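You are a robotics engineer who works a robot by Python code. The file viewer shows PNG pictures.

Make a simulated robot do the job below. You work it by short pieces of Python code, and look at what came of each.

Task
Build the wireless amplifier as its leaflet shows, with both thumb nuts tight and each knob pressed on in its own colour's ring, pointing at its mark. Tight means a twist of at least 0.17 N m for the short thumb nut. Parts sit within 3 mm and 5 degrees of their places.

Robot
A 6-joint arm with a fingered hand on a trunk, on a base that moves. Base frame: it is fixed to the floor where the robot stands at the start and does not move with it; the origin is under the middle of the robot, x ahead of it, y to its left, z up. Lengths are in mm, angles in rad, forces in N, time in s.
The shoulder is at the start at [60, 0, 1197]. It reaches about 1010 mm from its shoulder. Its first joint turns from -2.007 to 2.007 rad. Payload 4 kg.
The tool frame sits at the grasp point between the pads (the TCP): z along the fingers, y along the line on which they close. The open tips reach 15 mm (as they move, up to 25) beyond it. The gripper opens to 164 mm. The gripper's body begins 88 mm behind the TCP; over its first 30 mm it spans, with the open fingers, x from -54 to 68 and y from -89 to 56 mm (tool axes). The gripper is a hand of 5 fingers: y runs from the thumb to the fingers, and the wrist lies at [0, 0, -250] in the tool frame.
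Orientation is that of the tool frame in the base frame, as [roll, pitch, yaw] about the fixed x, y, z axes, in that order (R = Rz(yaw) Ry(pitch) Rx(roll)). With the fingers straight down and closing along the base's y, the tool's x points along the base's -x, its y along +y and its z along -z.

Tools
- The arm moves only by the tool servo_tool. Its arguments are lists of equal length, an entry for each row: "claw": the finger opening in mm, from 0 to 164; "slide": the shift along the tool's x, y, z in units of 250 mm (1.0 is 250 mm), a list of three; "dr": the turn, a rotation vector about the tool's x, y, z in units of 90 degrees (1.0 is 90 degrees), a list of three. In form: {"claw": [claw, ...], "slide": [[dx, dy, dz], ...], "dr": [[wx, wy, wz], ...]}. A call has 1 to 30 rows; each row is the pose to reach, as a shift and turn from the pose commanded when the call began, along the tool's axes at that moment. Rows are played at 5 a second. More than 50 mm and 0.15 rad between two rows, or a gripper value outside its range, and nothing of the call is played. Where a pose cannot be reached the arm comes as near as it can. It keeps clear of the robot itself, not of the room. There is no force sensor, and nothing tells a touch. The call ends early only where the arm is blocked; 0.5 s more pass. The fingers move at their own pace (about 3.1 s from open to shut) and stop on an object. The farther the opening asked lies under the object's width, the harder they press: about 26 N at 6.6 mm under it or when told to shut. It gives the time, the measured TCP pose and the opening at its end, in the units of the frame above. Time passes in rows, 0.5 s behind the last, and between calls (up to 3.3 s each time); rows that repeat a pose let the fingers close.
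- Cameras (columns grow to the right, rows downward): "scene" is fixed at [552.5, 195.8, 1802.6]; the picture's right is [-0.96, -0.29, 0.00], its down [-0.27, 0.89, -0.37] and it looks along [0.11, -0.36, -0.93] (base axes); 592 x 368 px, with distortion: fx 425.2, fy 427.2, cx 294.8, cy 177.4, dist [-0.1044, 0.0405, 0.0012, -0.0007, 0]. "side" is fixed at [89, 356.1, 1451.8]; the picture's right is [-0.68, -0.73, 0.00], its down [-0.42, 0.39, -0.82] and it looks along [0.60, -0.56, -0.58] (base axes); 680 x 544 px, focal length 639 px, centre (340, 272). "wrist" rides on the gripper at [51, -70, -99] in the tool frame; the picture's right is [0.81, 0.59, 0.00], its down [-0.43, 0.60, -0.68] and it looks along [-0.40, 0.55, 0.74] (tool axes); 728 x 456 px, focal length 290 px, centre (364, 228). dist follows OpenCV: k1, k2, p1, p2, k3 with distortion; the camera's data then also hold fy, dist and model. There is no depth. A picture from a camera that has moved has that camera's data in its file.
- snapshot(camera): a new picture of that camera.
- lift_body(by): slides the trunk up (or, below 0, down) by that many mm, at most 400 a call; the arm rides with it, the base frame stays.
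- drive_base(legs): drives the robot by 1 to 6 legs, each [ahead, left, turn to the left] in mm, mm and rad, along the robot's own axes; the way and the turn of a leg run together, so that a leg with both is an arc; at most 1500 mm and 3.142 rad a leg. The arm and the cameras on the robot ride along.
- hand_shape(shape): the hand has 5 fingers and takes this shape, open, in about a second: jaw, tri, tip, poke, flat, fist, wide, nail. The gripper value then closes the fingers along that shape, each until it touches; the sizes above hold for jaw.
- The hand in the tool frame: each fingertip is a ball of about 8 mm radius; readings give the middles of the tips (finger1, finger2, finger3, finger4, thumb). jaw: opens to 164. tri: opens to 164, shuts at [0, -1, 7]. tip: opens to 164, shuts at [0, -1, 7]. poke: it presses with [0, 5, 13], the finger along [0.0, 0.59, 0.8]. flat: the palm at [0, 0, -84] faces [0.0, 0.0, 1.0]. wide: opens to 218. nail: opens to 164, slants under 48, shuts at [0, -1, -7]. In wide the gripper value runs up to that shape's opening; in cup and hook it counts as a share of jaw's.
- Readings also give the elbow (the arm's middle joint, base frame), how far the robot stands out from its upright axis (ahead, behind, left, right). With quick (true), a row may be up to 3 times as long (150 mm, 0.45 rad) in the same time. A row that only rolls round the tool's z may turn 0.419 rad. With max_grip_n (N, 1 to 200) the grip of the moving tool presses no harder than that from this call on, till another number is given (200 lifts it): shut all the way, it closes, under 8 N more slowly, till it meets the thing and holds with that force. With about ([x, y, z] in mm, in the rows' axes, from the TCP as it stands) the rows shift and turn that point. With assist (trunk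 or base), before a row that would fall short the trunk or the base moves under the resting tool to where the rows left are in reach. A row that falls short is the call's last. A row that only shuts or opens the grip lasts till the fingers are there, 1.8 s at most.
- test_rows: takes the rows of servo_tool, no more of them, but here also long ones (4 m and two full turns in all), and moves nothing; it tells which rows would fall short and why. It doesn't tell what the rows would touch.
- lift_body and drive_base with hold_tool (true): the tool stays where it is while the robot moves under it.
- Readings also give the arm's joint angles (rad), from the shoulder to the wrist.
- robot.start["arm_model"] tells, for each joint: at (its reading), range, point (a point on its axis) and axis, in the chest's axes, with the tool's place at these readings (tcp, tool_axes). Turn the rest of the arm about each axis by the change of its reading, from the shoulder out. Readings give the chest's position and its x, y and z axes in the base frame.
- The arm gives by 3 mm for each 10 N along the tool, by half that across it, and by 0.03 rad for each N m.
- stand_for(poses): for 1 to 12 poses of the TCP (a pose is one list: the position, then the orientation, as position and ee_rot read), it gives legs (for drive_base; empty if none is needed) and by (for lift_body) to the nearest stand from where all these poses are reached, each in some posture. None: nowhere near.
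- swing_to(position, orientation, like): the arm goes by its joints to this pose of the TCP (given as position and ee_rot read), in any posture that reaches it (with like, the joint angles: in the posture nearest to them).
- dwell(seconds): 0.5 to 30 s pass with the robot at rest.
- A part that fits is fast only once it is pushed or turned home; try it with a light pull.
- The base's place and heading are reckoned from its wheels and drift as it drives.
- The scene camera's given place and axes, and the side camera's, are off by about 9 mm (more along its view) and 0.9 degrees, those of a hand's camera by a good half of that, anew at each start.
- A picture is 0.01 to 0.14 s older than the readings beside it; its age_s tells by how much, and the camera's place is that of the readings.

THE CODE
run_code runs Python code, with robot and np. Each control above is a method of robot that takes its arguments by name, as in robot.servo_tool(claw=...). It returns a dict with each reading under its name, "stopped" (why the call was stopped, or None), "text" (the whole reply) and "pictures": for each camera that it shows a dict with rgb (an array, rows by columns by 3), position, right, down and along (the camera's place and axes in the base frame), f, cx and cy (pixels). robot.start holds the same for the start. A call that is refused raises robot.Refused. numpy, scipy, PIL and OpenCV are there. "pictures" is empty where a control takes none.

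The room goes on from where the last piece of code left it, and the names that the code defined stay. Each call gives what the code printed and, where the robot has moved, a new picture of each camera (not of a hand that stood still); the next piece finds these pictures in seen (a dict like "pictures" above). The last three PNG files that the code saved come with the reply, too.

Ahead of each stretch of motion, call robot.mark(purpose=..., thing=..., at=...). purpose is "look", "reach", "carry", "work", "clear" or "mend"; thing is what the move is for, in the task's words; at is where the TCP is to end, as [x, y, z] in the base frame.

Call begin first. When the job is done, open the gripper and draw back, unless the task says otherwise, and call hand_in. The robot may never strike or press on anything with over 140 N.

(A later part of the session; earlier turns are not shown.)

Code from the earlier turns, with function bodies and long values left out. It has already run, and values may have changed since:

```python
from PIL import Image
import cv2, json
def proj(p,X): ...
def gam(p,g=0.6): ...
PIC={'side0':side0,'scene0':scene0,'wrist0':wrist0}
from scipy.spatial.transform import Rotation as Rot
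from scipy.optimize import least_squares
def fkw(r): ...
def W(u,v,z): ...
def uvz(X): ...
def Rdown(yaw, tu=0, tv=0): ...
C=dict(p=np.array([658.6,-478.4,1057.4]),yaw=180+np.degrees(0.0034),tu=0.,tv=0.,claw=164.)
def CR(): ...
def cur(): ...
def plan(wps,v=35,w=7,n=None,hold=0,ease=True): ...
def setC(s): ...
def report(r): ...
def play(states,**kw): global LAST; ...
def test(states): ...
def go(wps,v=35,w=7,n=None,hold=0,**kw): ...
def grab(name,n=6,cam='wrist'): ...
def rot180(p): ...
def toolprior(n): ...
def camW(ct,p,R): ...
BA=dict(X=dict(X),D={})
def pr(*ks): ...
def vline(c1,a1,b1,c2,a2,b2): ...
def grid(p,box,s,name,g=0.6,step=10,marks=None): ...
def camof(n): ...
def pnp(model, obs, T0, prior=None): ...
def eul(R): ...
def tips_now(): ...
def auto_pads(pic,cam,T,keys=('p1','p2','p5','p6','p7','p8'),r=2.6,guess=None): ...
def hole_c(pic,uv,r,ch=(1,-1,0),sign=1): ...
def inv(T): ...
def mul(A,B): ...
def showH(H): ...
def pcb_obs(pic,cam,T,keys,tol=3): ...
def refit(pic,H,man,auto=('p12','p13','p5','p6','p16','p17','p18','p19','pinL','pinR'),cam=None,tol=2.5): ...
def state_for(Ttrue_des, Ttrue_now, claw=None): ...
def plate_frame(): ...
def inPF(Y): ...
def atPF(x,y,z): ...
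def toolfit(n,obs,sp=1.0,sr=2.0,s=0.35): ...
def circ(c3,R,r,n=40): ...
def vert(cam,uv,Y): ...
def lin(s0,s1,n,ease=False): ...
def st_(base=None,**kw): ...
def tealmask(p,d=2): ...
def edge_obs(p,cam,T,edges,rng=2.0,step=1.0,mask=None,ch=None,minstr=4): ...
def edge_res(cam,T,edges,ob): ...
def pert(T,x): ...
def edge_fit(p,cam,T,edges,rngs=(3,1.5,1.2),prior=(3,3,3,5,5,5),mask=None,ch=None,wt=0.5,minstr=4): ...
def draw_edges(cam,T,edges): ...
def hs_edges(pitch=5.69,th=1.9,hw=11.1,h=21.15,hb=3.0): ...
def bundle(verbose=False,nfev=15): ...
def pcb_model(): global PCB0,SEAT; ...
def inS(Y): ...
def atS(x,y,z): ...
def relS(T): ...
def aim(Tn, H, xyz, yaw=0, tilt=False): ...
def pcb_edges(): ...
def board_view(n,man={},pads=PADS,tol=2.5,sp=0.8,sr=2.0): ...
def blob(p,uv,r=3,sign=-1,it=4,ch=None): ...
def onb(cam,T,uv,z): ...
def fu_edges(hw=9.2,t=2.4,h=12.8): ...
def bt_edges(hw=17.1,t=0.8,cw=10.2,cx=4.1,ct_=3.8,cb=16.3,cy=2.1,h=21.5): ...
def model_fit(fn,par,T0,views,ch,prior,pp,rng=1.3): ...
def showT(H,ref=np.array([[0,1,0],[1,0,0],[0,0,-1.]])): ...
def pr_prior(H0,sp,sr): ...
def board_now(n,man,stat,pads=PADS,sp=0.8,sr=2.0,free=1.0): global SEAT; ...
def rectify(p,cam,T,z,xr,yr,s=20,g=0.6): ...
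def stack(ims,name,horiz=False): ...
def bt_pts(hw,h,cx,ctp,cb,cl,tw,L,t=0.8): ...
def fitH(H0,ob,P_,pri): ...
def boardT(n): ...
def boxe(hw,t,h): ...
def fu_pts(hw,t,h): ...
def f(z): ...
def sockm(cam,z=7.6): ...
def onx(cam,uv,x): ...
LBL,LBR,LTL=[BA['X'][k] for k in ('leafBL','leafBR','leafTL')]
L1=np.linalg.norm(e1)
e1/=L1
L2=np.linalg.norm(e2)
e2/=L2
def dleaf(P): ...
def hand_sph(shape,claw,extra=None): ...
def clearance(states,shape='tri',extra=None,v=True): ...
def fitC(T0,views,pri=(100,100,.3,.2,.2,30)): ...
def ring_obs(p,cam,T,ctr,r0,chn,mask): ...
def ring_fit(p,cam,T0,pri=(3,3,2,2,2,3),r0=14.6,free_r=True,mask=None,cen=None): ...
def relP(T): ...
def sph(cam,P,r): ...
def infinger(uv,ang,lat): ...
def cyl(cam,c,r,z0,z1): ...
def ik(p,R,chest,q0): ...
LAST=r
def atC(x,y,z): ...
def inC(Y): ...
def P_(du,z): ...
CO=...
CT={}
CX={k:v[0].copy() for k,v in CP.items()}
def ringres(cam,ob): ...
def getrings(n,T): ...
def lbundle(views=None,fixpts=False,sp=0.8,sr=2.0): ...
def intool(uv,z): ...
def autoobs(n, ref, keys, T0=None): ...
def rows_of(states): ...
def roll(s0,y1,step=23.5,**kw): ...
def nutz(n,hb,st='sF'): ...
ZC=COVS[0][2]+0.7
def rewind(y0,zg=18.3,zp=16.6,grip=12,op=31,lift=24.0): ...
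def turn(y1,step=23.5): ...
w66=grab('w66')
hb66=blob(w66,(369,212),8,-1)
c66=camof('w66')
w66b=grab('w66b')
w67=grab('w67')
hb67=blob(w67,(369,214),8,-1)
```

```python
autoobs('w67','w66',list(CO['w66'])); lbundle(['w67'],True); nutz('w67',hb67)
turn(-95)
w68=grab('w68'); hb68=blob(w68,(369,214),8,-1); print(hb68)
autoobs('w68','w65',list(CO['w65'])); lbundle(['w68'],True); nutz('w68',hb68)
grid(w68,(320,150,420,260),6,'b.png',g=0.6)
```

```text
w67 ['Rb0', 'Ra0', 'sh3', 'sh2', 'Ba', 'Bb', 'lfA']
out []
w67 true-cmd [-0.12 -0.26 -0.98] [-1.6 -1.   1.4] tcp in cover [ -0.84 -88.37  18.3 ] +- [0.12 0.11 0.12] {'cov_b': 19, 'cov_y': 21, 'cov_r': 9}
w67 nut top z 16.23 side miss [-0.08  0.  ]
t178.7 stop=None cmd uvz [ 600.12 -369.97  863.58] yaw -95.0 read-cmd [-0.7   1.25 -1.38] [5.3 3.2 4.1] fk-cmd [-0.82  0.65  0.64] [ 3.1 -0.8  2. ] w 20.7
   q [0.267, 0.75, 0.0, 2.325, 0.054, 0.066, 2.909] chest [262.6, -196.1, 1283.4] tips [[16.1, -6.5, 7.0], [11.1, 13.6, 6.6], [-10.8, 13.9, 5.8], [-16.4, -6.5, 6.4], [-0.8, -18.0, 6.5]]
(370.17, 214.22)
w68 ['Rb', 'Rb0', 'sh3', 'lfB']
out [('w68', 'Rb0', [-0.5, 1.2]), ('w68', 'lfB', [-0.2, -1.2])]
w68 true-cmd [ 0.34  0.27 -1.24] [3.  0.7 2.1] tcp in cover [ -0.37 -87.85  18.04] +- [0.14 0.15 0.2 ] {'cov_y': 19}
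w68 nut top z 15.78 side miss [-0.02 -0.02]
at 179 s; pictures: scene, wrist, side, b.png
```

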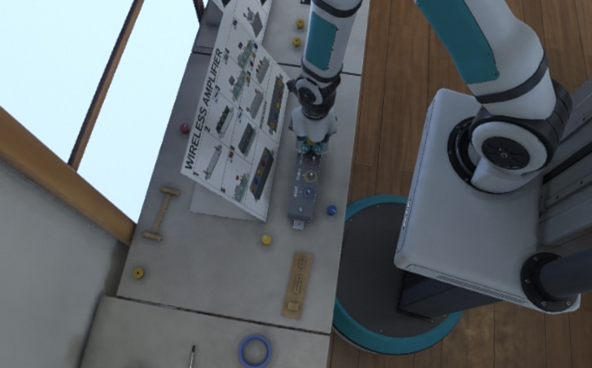

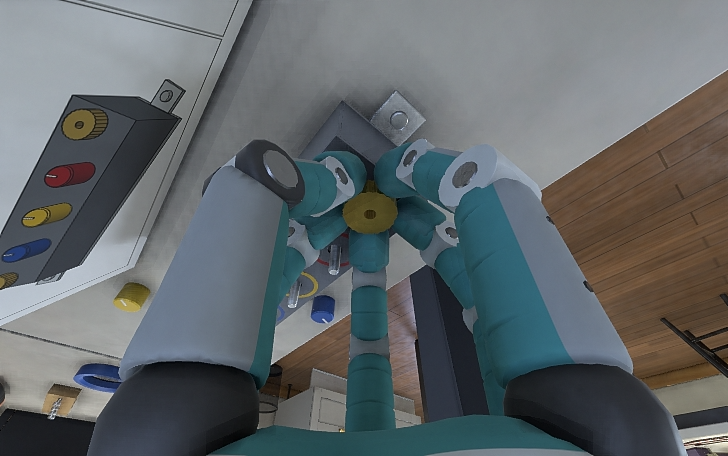

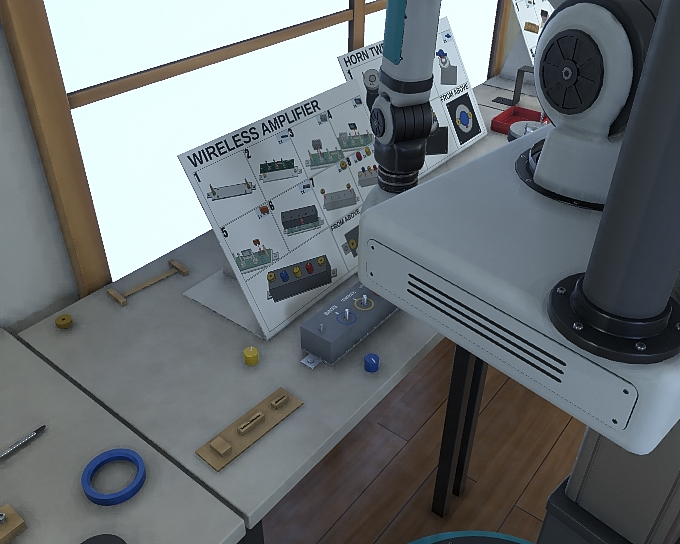

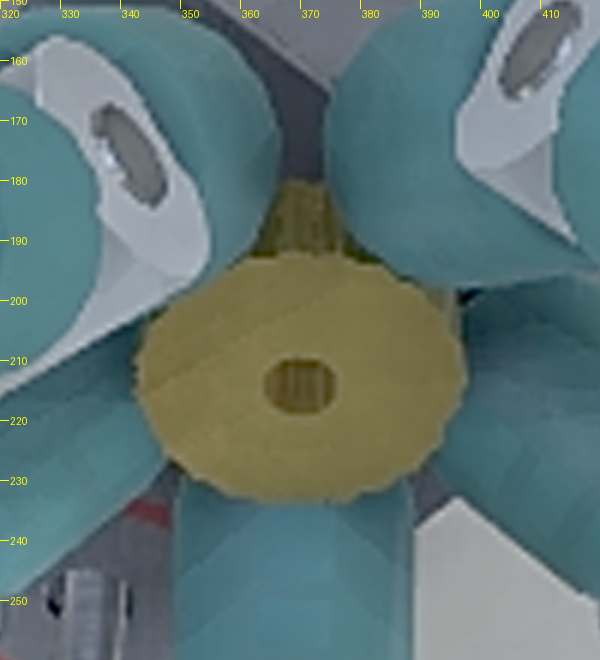

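```python
def rewind(y0,zg=18.6,grip=12,op=31,lift=24.0):
    s=cur(); z=lambda h:np.r_[s[:2],ZC+h]; h0=s[2]-ZC
    rows=[st_(claw=op),st_(p=z(lift-1.5),claw=op,yaw=s[3]+3),st_(p=z(lift),claw=op,yaw=s[3]+11)]
    rows+=roll(rows[-1],y0-7)
    rows+=[st_(p=z(zg+1.5),yaw=y0,claw=op),st_(p=z(zg),yaw=y0,claw=op-4),st_(p=z(zg),yaw=y0,claw=0)]
    robot.mark(purpose='reach',thing='thumb nut',at=rows[-1][:3].tolist())
    return play(rows,max_grip_n=grip)
NI=[69]
def look(ref,st='sF',y=214):
    n='w%d'%NI[0]; NI[0]+=1; p=grab(n,n=4); hb=blob(p,(369.8,y),8,-1); hb=blob(p,hb,7.5,-1); print(n,hb)
    autoobs(n,ref,list(CO[ref])); lbundle([n],True); nutz(n,hb,st); return n
def zoomn(ns,f='b.png'):
    ims=[]
    for n in ns: grid(PIC[n],(325,155,415,250),4,f,g=0.6); ims.append(Image.open(f).copy())
    stack(ims,f,True)
ns=[]
for i in range(2):
    rewind(222); ns.append(look('w66'))
    if LAST['width']>24: break
    turn(-95); ns.append(look('w68'))
zoomn(ns)
```

```text
t184.7 stop=None cmd uvz [ 600.12 -369.97  863.58] yaw 222.0 read-cmd [0.09 1.85 0.32] [-5.9  4.2 -5.4] fk-cmd [-0.81  2.63  0.65] [-4.4  4.  -3.8] w 27.0
   q [0.26, 0.749, 0.0, 2.325, -0.065, 0.07, -2.492] chest [262.7, -194.5, 1283.0] tips [[18.3, -6.1, 4.6], [10.9, 15.5, 5.9], [-9.7, 14.1, 3.7], [-16.5, -5.1, 5.1], [0.2, -19.0, 5.2]]
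w69 (370.56, 211.79)
w69 ['Rb0', 'Ra0', 'sh3', 'sh2', 'sh1', 'Ba', 'Bb', 'lfA']
out [('w69', 'Bb', [0.5, 0.7])]
w69 true-cmd [ 0.37  0.24 -0.03] [-4.7  2.7 -4. ] tcp in cover [ -0.34 -87.88  19.26] +- [0.14 0.11 0.13] {'cov_b': 19, 'cov_y': 22}
w69 nut top z 15.40 side miss [-0.06  0.  ]
at 185 s; pictures: scene, wrist, side, b.png
```

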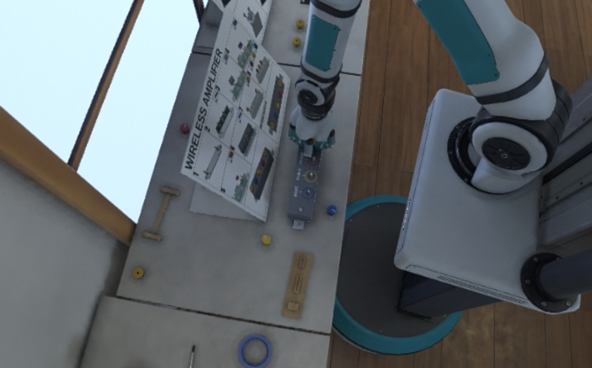

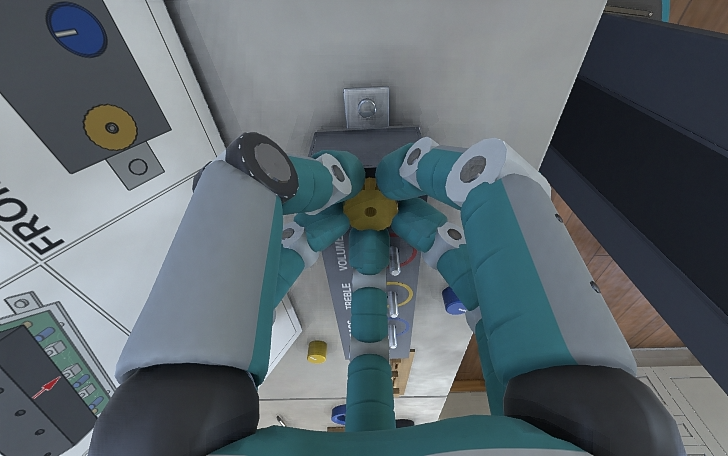

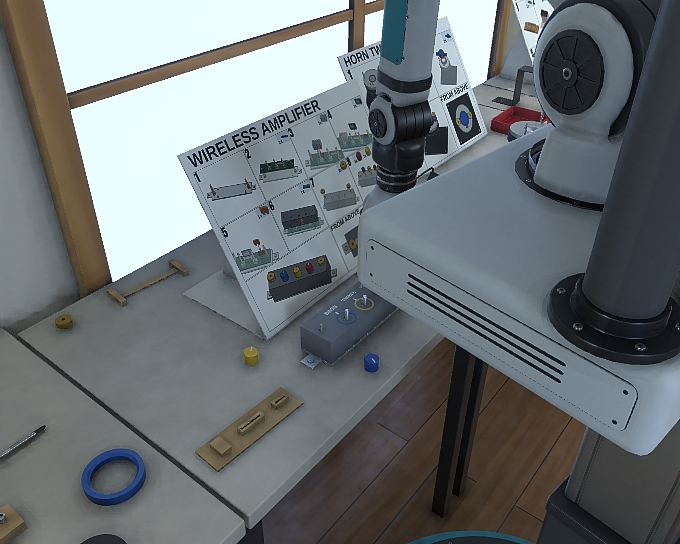

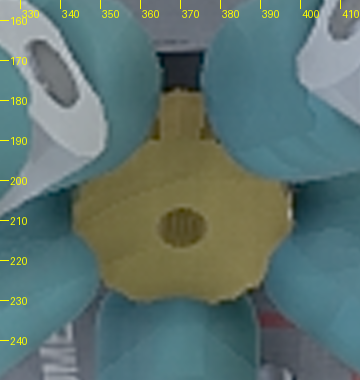

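```python
ns=['w69']
robot.mark(purpose='work',thing='thumb nut',at=(C['p']+[0,0,-1.5]).tolist())
s1=st_(d=[0,0,-1.5],yaw=C['yaw']-7); play([s1]+roll(s1,-95)); ns.append(look('w68',y=212))
zoomn(ns)
```

```text
t189.1 stop=None cmd uvz [ 600.12 -369.97  862.08] yaw -95.0 read-cmd [-1.22  1.93  0.82] [1.4 4.5 6.1] fk-cmd [-1.22  2.61  1.  ] [1.7 5.3 6.1] w 28.1
   q [0.264, 0.754, 0.0, 2.321, 0.012, 0.072, 2.95] chest [262.2, -194.6, 1283.1] tips [[18.3, -6.1, 4.6], [10.9, 15.5, 5.9], [-10.0, 13.0, 3.4], [-17.3, -5.9, 5.6], [-0.6, -17.9, 5.1]]
w70 (370.58, 212.74)
w70 ['Rb', 'Rb0', 'sh3', 'lfB']
out [('w70', 'Rb0', [-0.7, 1.3]), ('w70', 'lfB', [-0.2, -1.2])]
w70 true-cmd [ 0.26  0.88 -0.05] [1.2 4.5 5.5] tcp in cover [ -0.45 -87.24  17.73] +- [0.14 0.14 0.18] {'cov_b': 10, 'cov_y': 20}
w70 nut top z 15.06 side miss [0.09 0.08]
at 189 s; pictures: scene, wrist, side, b.png
```

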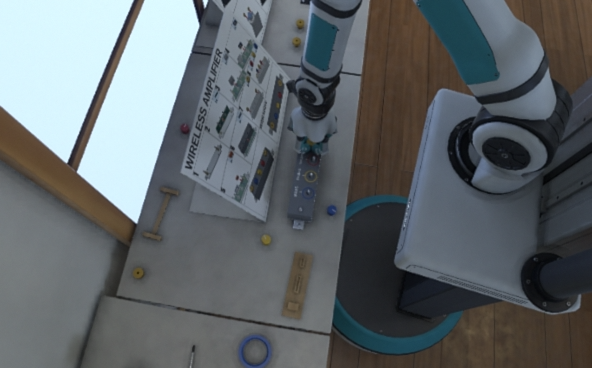

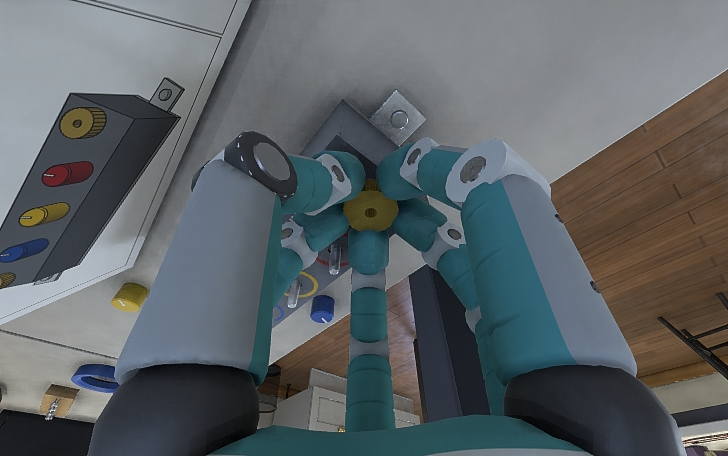

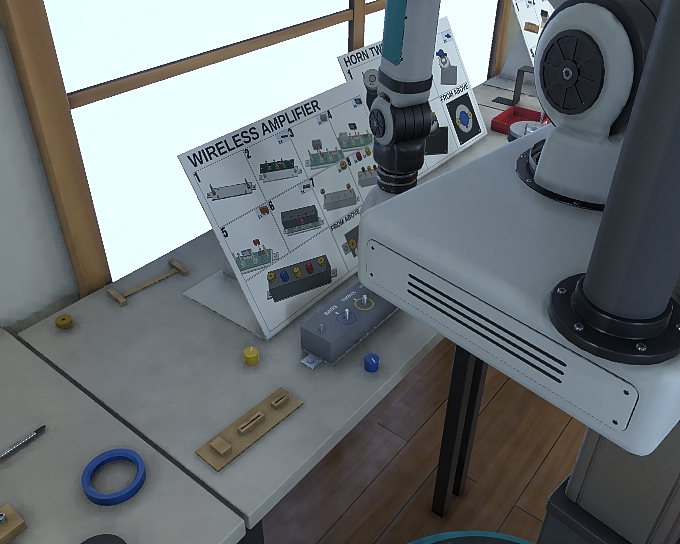

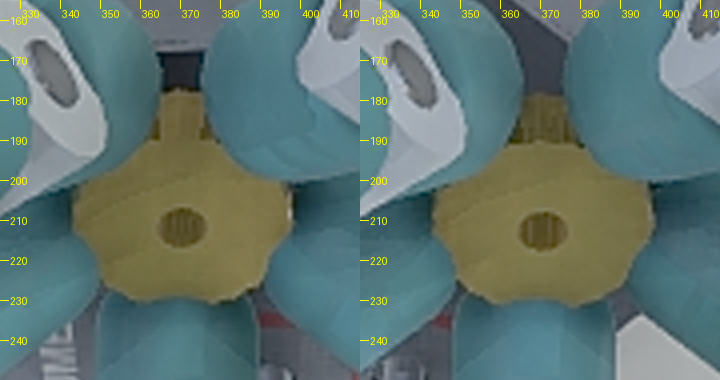

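```python
def stroke(y1,dz=-1.5,step=23.5):
    robot.mark(purpose='work',thing='thumb nut',at=(C['p']+[0,0,dz]).tolist())
    s1=st_(d=[0,0,dz],yaw=C['yaw']-7); return play([s1]+roll(s1,y1,step))
ns=[]
for i in range(2):
    rewind(222,zg=18.0); ns.append(look('w69',y=211))
    if np.hypot(*np.array(LAST['fingertips'])[:,:2].T).mean()>19.8: print('not gripping'); break
    stroke(-95); ns.append(look('w70',y=211))
zoomn(ns)
```

```text
t194.1 stop=None cmd uvz [ 600.12 -369.97  862.98] yaw 222.0 read-cmd [-1.12  1.92  0.32] [-4.6  1.2  1.6] fk-cmd [-0.44  2.22  0.95] [-3.4  0.7  1.3] w 26.8
   q [0.262, 0.75, 0.0, 2.325, -0.042, 0.066, -2.522] chest [262.6, -194.5, 1283.0] tips [[18.3, -6.1, 4.6], [10.2, 14.8, 5.0], [-9.2, 14.2, 4.3], [-17.3, -5.9, 5.6], [0.7, -19.2, 5.3]]
w71 (369.78, 212.11)
w71 ['Rb0', 'Ra0', 'sh3', 'sh2', 'sh1', 'Ba', 'Bb', 'lfA']
out [('w71', 'Ra0', [-0.7, -0.2])]
w71 true-cmd [ 0.01  0.34 -0.36] [-3.6 -0.   1.3] tcp in cover [ -0.71 -87.77  18.32] +- [0.12 0.1  0.12] {'cov_b': 19, 'cov_y': 22, 'cov_r': 9}
w71 nut top z 14.81 side miss [-0.06  0.  ]
t197.7 stop=None cmd uvz [ 600.12 -369.97  861.48] yaw -95.0 read-cmd [-2.06  1.65  0.32] [ 2.2  2.4 -1.9] fk-cmd [-1.61  1.96  0.64] [ 3.   5.  -3.9] w 27.2
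   q [0.267, 0.757, 0.0, 2.32, 0.028, 0.07, 2.941] chest [262.2, -194.7, 1283.1] tips [[17.1, -3.6, 4.3], [10.2, 14.8, 5.0], [-9.2, 14.2, 4.3], [-16.8, -4.9, 4.4], [-0.1, -17.9, 4.8]]
w72 (369.59, 213.96)
w72 ['Rb', 'Rb0', 'sh3', 'lfB']
out [('w72', 'Rb0', [-0.8, 1.1]), ('w72', 'lfB', [-0.3, -1.3])]
w72 true-cmd [ 0.08  0.38 -0.55] [ 2.2  3.3 -1.9] tcp in cover [ -0.64 -87.73  16.63] +- [0.14 0.15 0.2 ] {'cov_b': 9, 'cov_y': 21}
w72 nut top z 14.50 side miss [0.08 0.07]
t202.6 stop=None cmd uvz [ 600.12 -369.97  862.98] yaw 222.0 read-cmd [-0.38  2.83 -1.18] [-0.2  2.6  1.6] fk-cmd [-1.12  2.71 -0.3 ] [ 1.2  3.8 -0.6] w 29.0
   q [0.264, 0.754, 0.0, 2.323, 0.012, 0.068, -2.576] chest [262.7, -194.6, 1283.0] tips [[18.0, -5.8, 4.5], [10.1, 14.5, 5.2], [-9.5, 13.2, 3.7], [-16.6, -4.5, 3.3], [0.0, -19.2, 5.3]]
w73 (370.6, 212.46)
w73 ['Rb0', 'Ra0', 'sh3', 'sh2', 'sh1', 'Ba', 'Bb', 'lfA']
out [('w73', 'Ra0', [-0.7, -0.3]), ('w73', 'Bb', [0.2, 0.7])]
w73 true-cmd [ 0.3   0.13 -1.11] [0.4 1.9 0.2] tcp in cover [ -0.41 -87.98  17.57] +- [0.12 0.1  0.12] {'cov_b': 18, 'cov_y': 22}
w73 nut top z 14.08 side miss [-0.13  0.  ]
t206.3 stop=None cmd uvz [ 600.12 -369.97  861.48] yaw -95.0 read-cmd [ 0.87  0.93 -0.38] [-0.9  1.7  7.1] fk-cmd [0.54 1.23 0.49] [0.6 2.  7.1] w 28.0
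   q [0.265, 0.757, 0.0, 2.318, 0.005, 0.068, 2.955] chest [262.8, -195.0, 1283.0] tips [[16.6, -6.9, 4.3], [15.4, 10.2, 3.7], [-8.5, 17.1, 4.1], [-15.9, -6.3, 4.1], [0.2, -17.7, 3.5]]
w74 (371.15, 215.98)
w74 ['Rb', 'Rb0', 'sh3', 'lfB']
out [('w74', 'Rb0', [-0.8, 1.0]), ('w74', 'lfB', [-0.2, -1.5])]
w74 true-cmd [ 1.64 -0.24 -0.69] [0.6 1.9 7.2] tcp in cover [  0.92 -88.37  16.49] +- [0.14 0.15 0.17] {'cov_y': 22, 'cov_r': 12}
w74 nut top z 13.98 side miss [0.1 0.1]
at 206 s; pictures: scene, wrist, side, b.png
```

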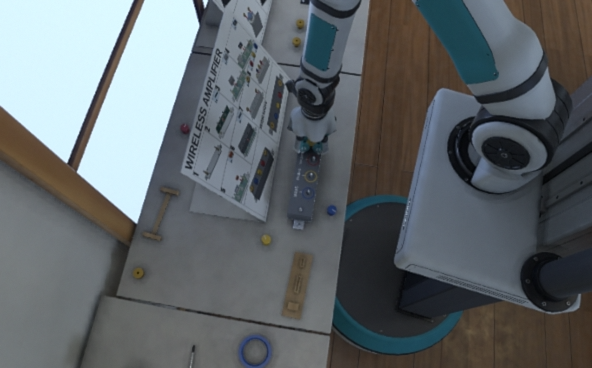

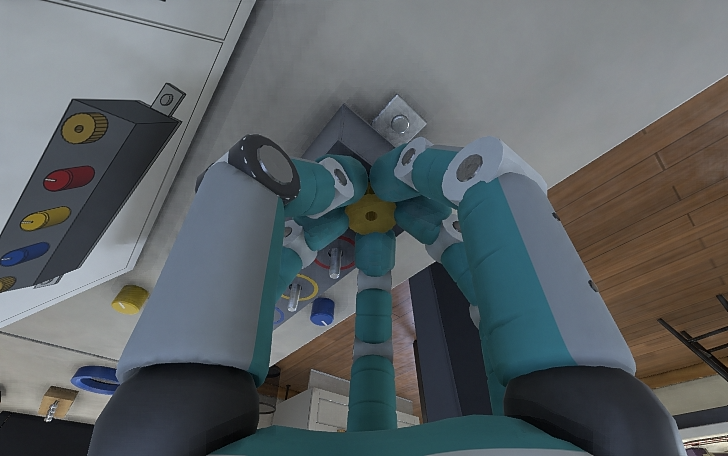

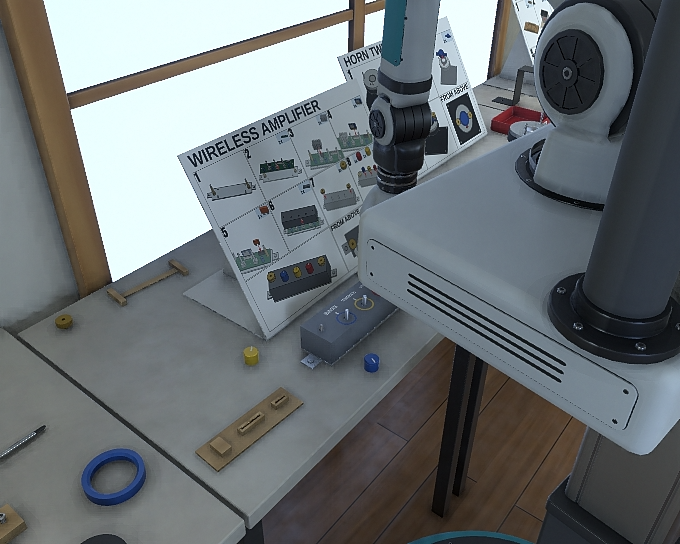

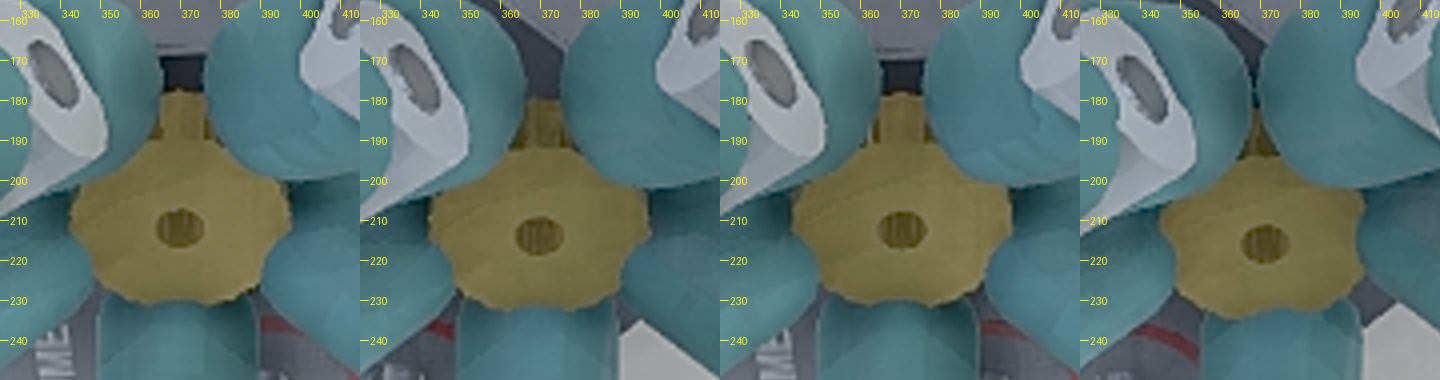

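```python
def handmask(p):
    m=np.zeros((456,728),np.uint8)
    cv2.fillPoly(m,[np.array([(70,456),(100,350),(185,150),(235,115),(330,130),(370,150),(410,125),(500,115),(570,180),(660,370),(690,456)],np.int32)],1); return m>0
def spring(n0,n1,T0=None):
    # small turn of the hand between two pictures, from the fixed scenery
    a,b=[cv2.cvtColor(PIC[n]['rgb'].astype(np.uint8),cv2.COLOR_RGB2GRAY) for n in(n0,n1)]
    m=~handmask(a); b=np.clip(b*(a[m].mean()/b[m].mean()),0,255).astype(np.uint8)
    P=cv2.goodFeaturesToTrack(a,250,0.02,6,mask=m.astype(np.uint8)); Q,s_,e=cv2.calcOpticalFlowPyrLK(a,b,P,None,winSize=(13,13),maxLevel=2)
    ok=(s_[:,0]>0)&(e[:,0]<10); P=P[ok,0]+.5; Q=Q[ok,0]+.5
    T0=T0 or CT.get(n0) or toolprior(n0); cam=camW(BA['ct'],*T0); o=cam['position']; nl=np.cross(e1,e2); Y=[]
    for uv in P:
        d=cam['along']+(uv[0]-cam['cx'])/cam['f']*cam['right']+(uv[1]-cam['cy'])/cam['f']*cam['down']
        t=(800-o[2])/d[2] if d[2]<-0.02 else 1500; X_=o+t*d
        if uvz(X_)[0]<492: t=(0-o[2])/d[2] if d[2]<-0.02 else 1500
        tl=((LBL-o)@nl)/(d@nl); Z=o+tl*d-LBL
        if 0<tl<t and 0<Z@e1<L1 and 0<Z@e2<L2: t=tl
        Y.append(o+min(t,2500)*d)
    Y=np.array(Y)
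    f=lambda x:np.r_[((proj(camW(BA['ct'],T0[0]+x[:3],Rot.from_rotvec(x[3:]/1000).as_matrix()@T0[1]),Y)-Q)/0.15).ravel(),x/20]
    s=least_squares(f,np.zeros(6),loss='cauchy'); sg=np.sqrt(np.diag(np.linalg.inv(s.jac.T@s.jac)))
    print('n',len(P),'med px',np.median(np.abs(s.fun))*.15,'shift',uvz(s.x[:3]),'turn mrad',s.x[3:],'+-',sg[5],'=> %.2f Nm'%(-s.x[5]/30)); return s.x
robot.mark(purpose='clear',thing='thumb nut',at=C['p'].tolist())
w74b=grab('w74b')
play([st_(claw=31)])
n=look('w74',y=214); spring('w74b',n,CT['w74']); zoomn(['w74b',n])
```

```text
t207.0 stop=None cmd uvz [ 600.12 -369.97  861.48] yaw -95.0 read-cmd [0.05 0.14 1.12] [0.1 1.6 3.1] fk-cmd [1.13 1.72 0.85] [0.1 1.  3.2] w 29.4
   q [0.264, 0.756, 0.0, 2.318, 0.007, 0.068, 2.958] chest [262.8, -194.6, 1283.0] tips [[17.2, -8.6, 4.2], [17.5, 11.0, 3.9], [-8.4, 19.1, 4.4], [-17.2, -7.0, 3.7], [-0.1, -17.8, 4.1]]
w75 (372.93, 214.59)
w75 ['Rb', 'Rb0', 'sh3', 'lfB']
out [('w75', 'Rb0', [-0.8, 1.0]), ('w75', 'lfB', [-0.2, -1.3])]
w75 true-cmd [ 1.83  0.52 -0.29] [0.5 1.9 3.7] tcp in cover [  1.12 -87.61  16.89] +- [0.14 0.14 0.17] {'cov_b': 12, 'cov_y': 23, 'cov_r': 15}
w75 nut top z 13.94 side miss [-0.01 -0.01]
n 141 med px 0.09648220448991651 shift [0.24 0.79 0.37] turn mrad [-0.3  -0.04 -3.04] +- 0.0785552468870463 => 0.10 Nm
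at 207 s; pictures: scene, wrist, side, b.png
```

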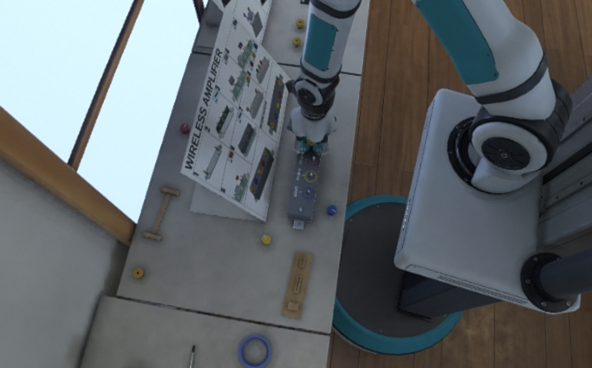

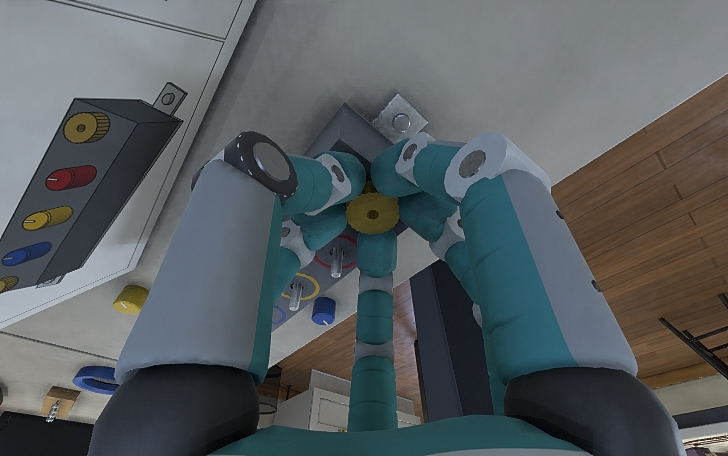

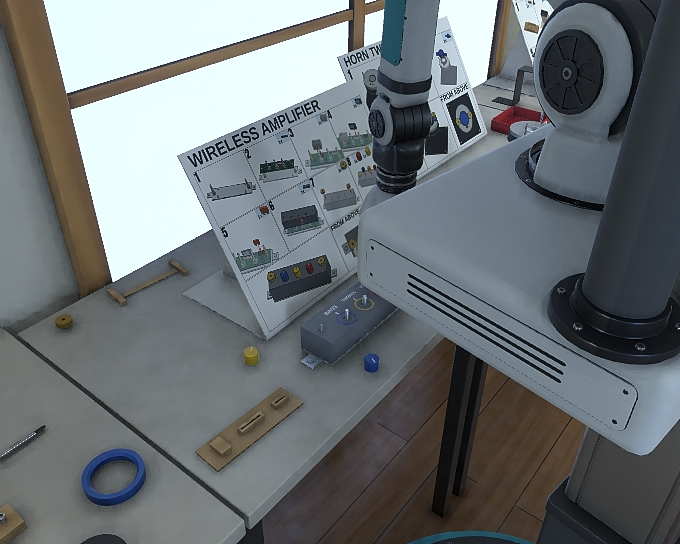

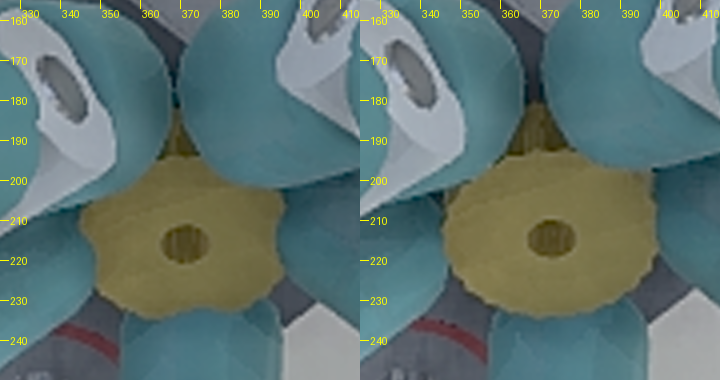

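```python
robot.mark(purpose='clear',thing='thumb nut',at=(C['p']+[0,0,7]).tolist())
play([st_(d=[0,0,3],claw=31),st_(d=[0,0,7],claw=31)])
n2=look('w74',y=204); spring(n,n2); zoomn([n,n2])
```

```text
t207.9 stop=None cmd uvz [ 600.12 -369.97  868.48] yaw -95.0 read-cmd [-0.96  0.89 -0.48] [0.1 1.6 1.1] fk-cmd [-0.28  2.1   0.95] [0.6 1.7 4.1] w 31.5
   q [0.265, 0.733, 0.0, 2.33, 0.01, 0.08, 2.953] chest [262.5, -194.4, 1283.1] tips [[16.7, -6.9, 4.4], [13.9, 12.5, 4.2], [-9.4, 18.4, 3.3], [-17.2, -7.0, 3.7], [-0.1, -17.8, 4.1]]
w76 (370.97, 204.05)
w76 ['Rb0', 'lfB']
out [('w76', 'Rb0', [-0.8, 1.1]), ('w76', 'lfB', [-0.1, -0.9])]
w76 true-cmd [ 0.86 -0.03 -0.22] [1.4 3.1 2.3] tcp in cover [  0.14 -88.15  23.96] +- [0.2  0.21 0.21] {'cov_b': 11, 'cov_y': 21, 'cov_r': 10}
w76 nut top z 13.64 side miss [-0.25 -0.23]
n 118 med px 0.11879212397101924 shift [-1.11 -0.42  7.1 ] turn mrad [ 0.51  0.22 -1.92] +- 0.09629214758837416 => 0.06 Nm
at 208 s; pictures: scene, wrist, side, b.png
```

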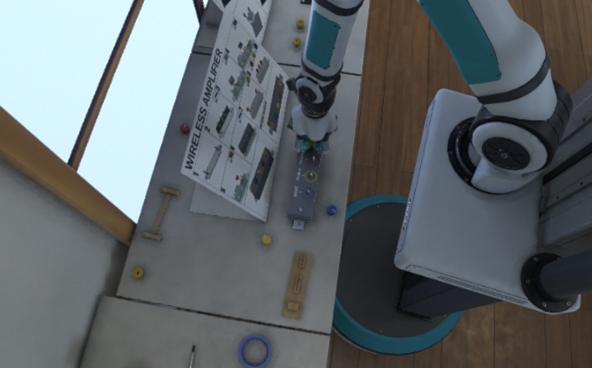

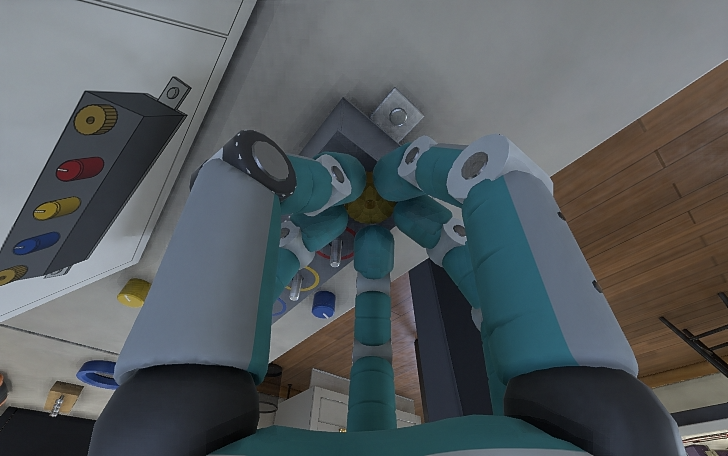

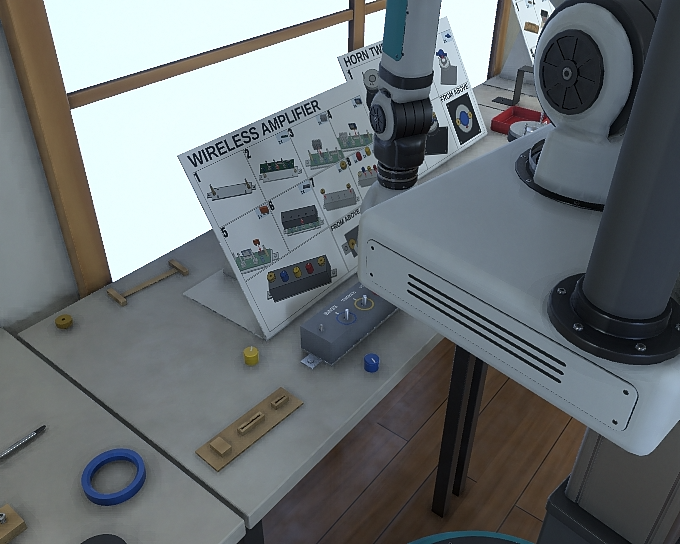

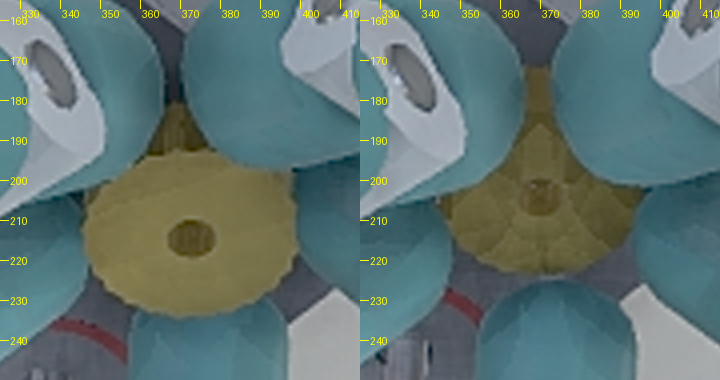

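```python
def regrip(y0,zg=17.3,grip=22,op=42,lift=29.0,press=2.3):
    s=cur(); z=lambda h:np.r_[s[:2],ZC+h]
    rows=[st_(p=z(max(s[2]-ZC,lift-5)),claw=op),st_(p=z(lift),claw=op,yaw=s[3]+7)]
    rows+=roll(rows[-1],y0-7)
    rows+=[st_(p=z(zg+5),yaw=y0,claw=37),st_(p=z(zg+1),yaw=y0,claw=33),st_(p=z(zg),yaw=y0,claw=29),st_(p=z(zg),yaw=y0,claw=0),st_(p=z(zg-press),yaw=y0,claw=0)]
    robot.mark(purpose='reach',thing='thumb nut',at=rows[-1][:3].tolist())
    return play(rows,max_grip_n=grip)
regrip(-5,zg=17.6)
w77=grab('w77'); NI[0]=78; zoomn(['w77'])
```

```text
t211.8 stop=None cmd uvz [ 600.12 -369.97  860.28] yaw -5.0 read-cmd [-0.83  1.07  1.12] [-6.3  3.6 -2.7] fk-cmd [-0.41  2.26  1.86] [-4.9  2.7 -1.9] w 20.5
   q [0.26, 0.757, 0.0, 2.32, -0.072, 0.066, 1.475] chest [262.2, -194.4, 1283.1] tips [[16.2, -5.1, 5.8], [10.7, 13.6, 6.0], [-11.3, 13.4, 5.4], [-15.7, -6.0, 5.2], [-0.2, -17.4, 6.4]]
at 212 s; pictures: scene, wrist, side, b.png
```

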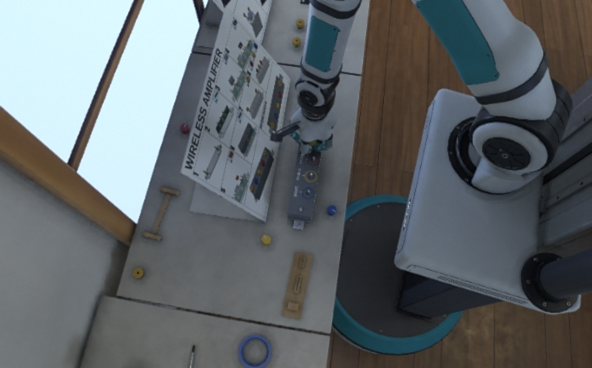

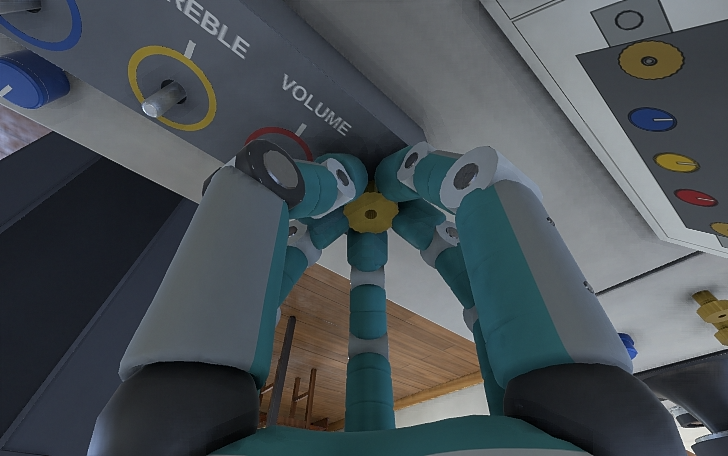

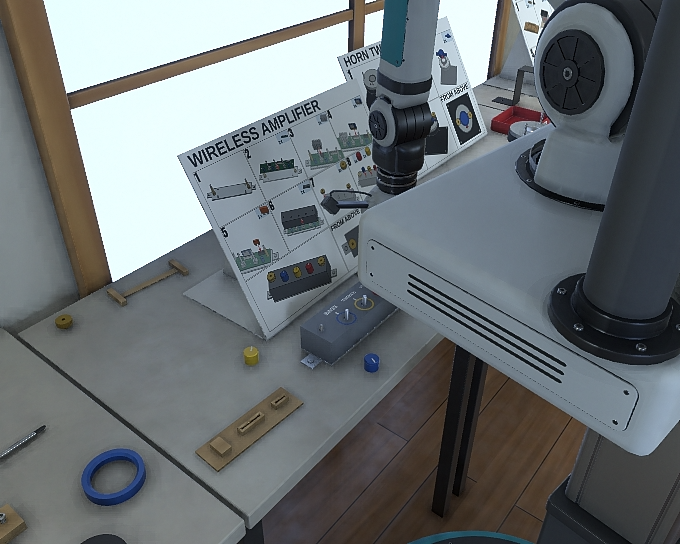

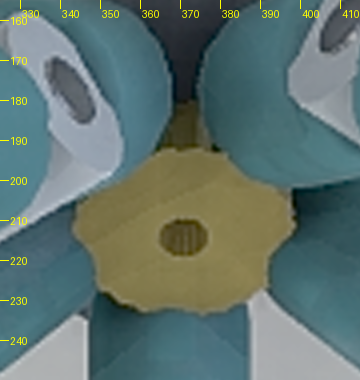

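```python
robot.mark(purpose='work',thing='thumb nut',at=(C['p']+[0,0,1]).tolist())
play([st_(d=[0,0,1.0],yaw=y) for y in (-10,-18,-26,-34,-42)])
w78=grab('w78')
play([st_(yaw=y) for y in (-48,-56,-64,-72)])
w79=grab('w79'); NI[0]=80; zoomn(['w77','w78','w79'])
```

```text
t213.3 stop=None cmd uvz [ 600.12 -369.97  861.28] yaw -42.0 read-cmd [-1.5   2.78  0.12] [ 3.3 -0.2  9. ] fk-cmd [0.08 2.97 0.6 ] [ 2.7 -1.1  9.4] w 20.2
   q [0.265, 0.757, 0.0, 2.321, 0.061, 0.063, 1.972] chest [262.5, -194.1, 1283.0] tips [[12.3, -10.1, 5.8], [13.5, 11.2, 4.9], [-4.5, 17.2, 6.5], [-15.1, -6.7, 6.7], [0.0, -16.4, 6.2]]
t214.6 stop=None cmd uvz [ 600.12 -369.97  861.28] yaw -72.0 read-cmd [ 6.01 -4.84 -0.08] [-2.4 -5.6  0.6] fk-cmd [ 4.01 -4.75  0.54] [-2.6 -6.4  0.3] w 18.8
   q [0.269, 0.757, 0.0, 2.311, -0.024, 0.065, 2.585] chest [262.8, -197.7, 1282.8] tips [[10.4, -0.5, 3.3], [10.1, 6.6, 2.4], [6.1, 16.2, 1.3], [-7.4, -11.9, 3.2], [-1.0, -11.1, 3.6]]
at 215 s; pictures: scene, wrist, side, b.png
```

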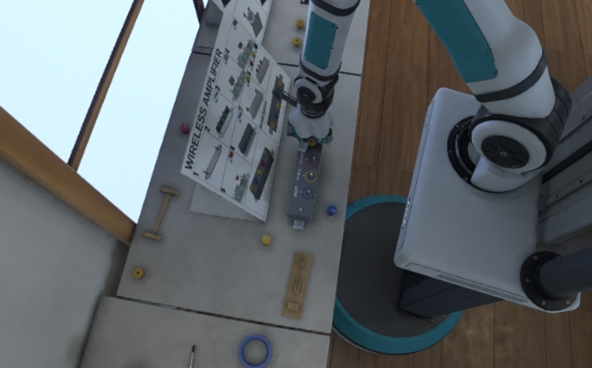

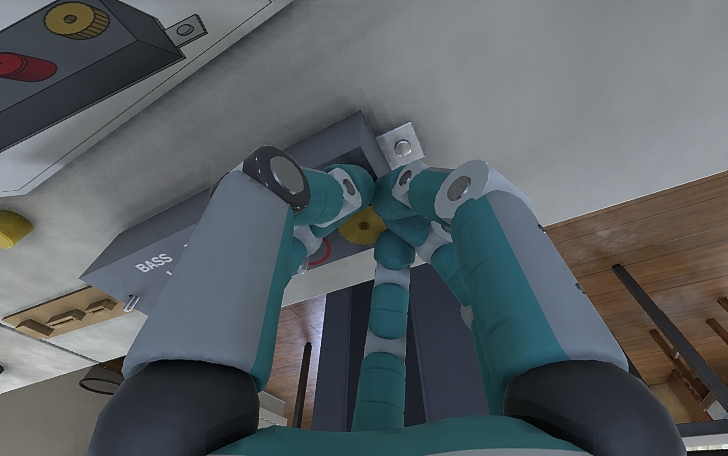

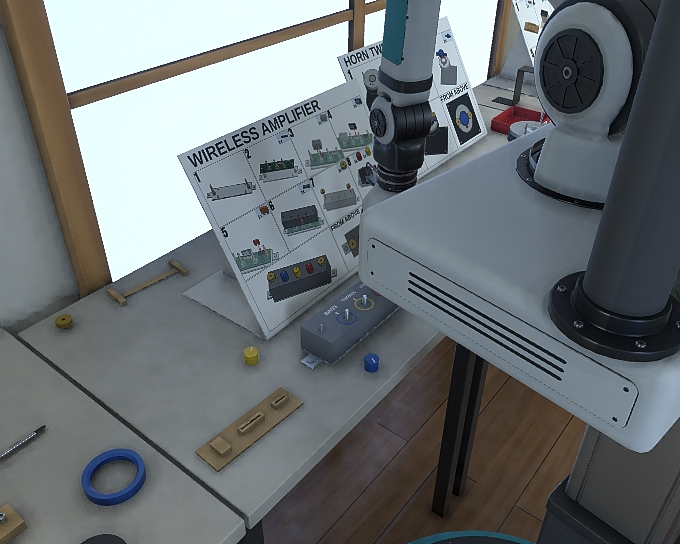

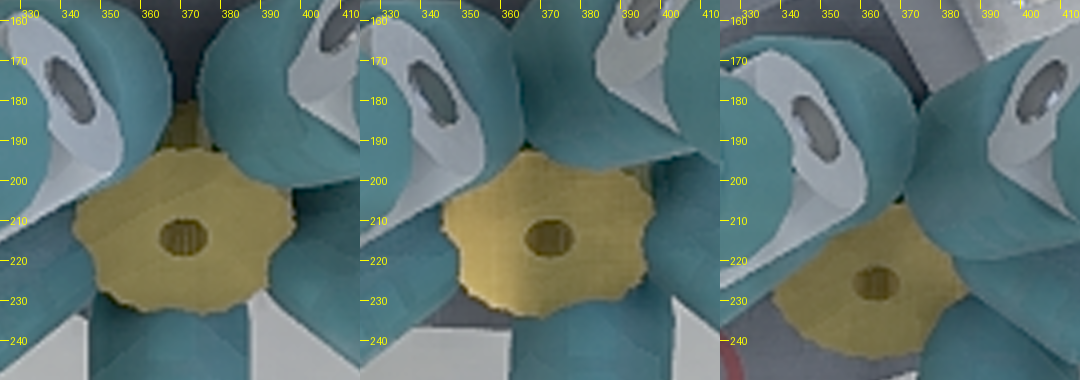

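```python
robot.mark(purpose='clear',thing='thumb nut',at=(C['p']+[0,0,14]).tolist())
play([st_(claw=40),st_(d=[0,0,4],claw=46),st_(d=[0,0,14],claw=50)])
w80=grab('w80'); NI[0]=81
Image.fromarray(gam(w80,0.7)).resize((1456,912),Image.BICUBIC).save('a.png')
Image.fromarray(gam(w78,0.7)).resize((1456,912),Image.BICUBIC).save('b.png')
```

```text
t216.6 stop=None cmd uvz [ 600.12 -369.97  875.28] yaw -72.0 read-cmd [-0.54  1.74  0.42] [-0.5  4.7  2.6] fk-cmd [-0.66  1.56  0.14] [-1.3  4.1  0.6] w 49.9
   q [0.262, 0.712, 0.0, 2.337, -0.017, 0.096, 2.585] chest [262.0, -195.3, 1282.5] tips [[31.0, -10.1, 6.8], [20.5, 27.0, 6.5], [-19.4, 25.7, 7.0], [-31.8, -9.7, 6.4], [-0.2, -33.4, 6.9]]
at 217 s; pictures: scene, wrist, side, a.png, b.png
```

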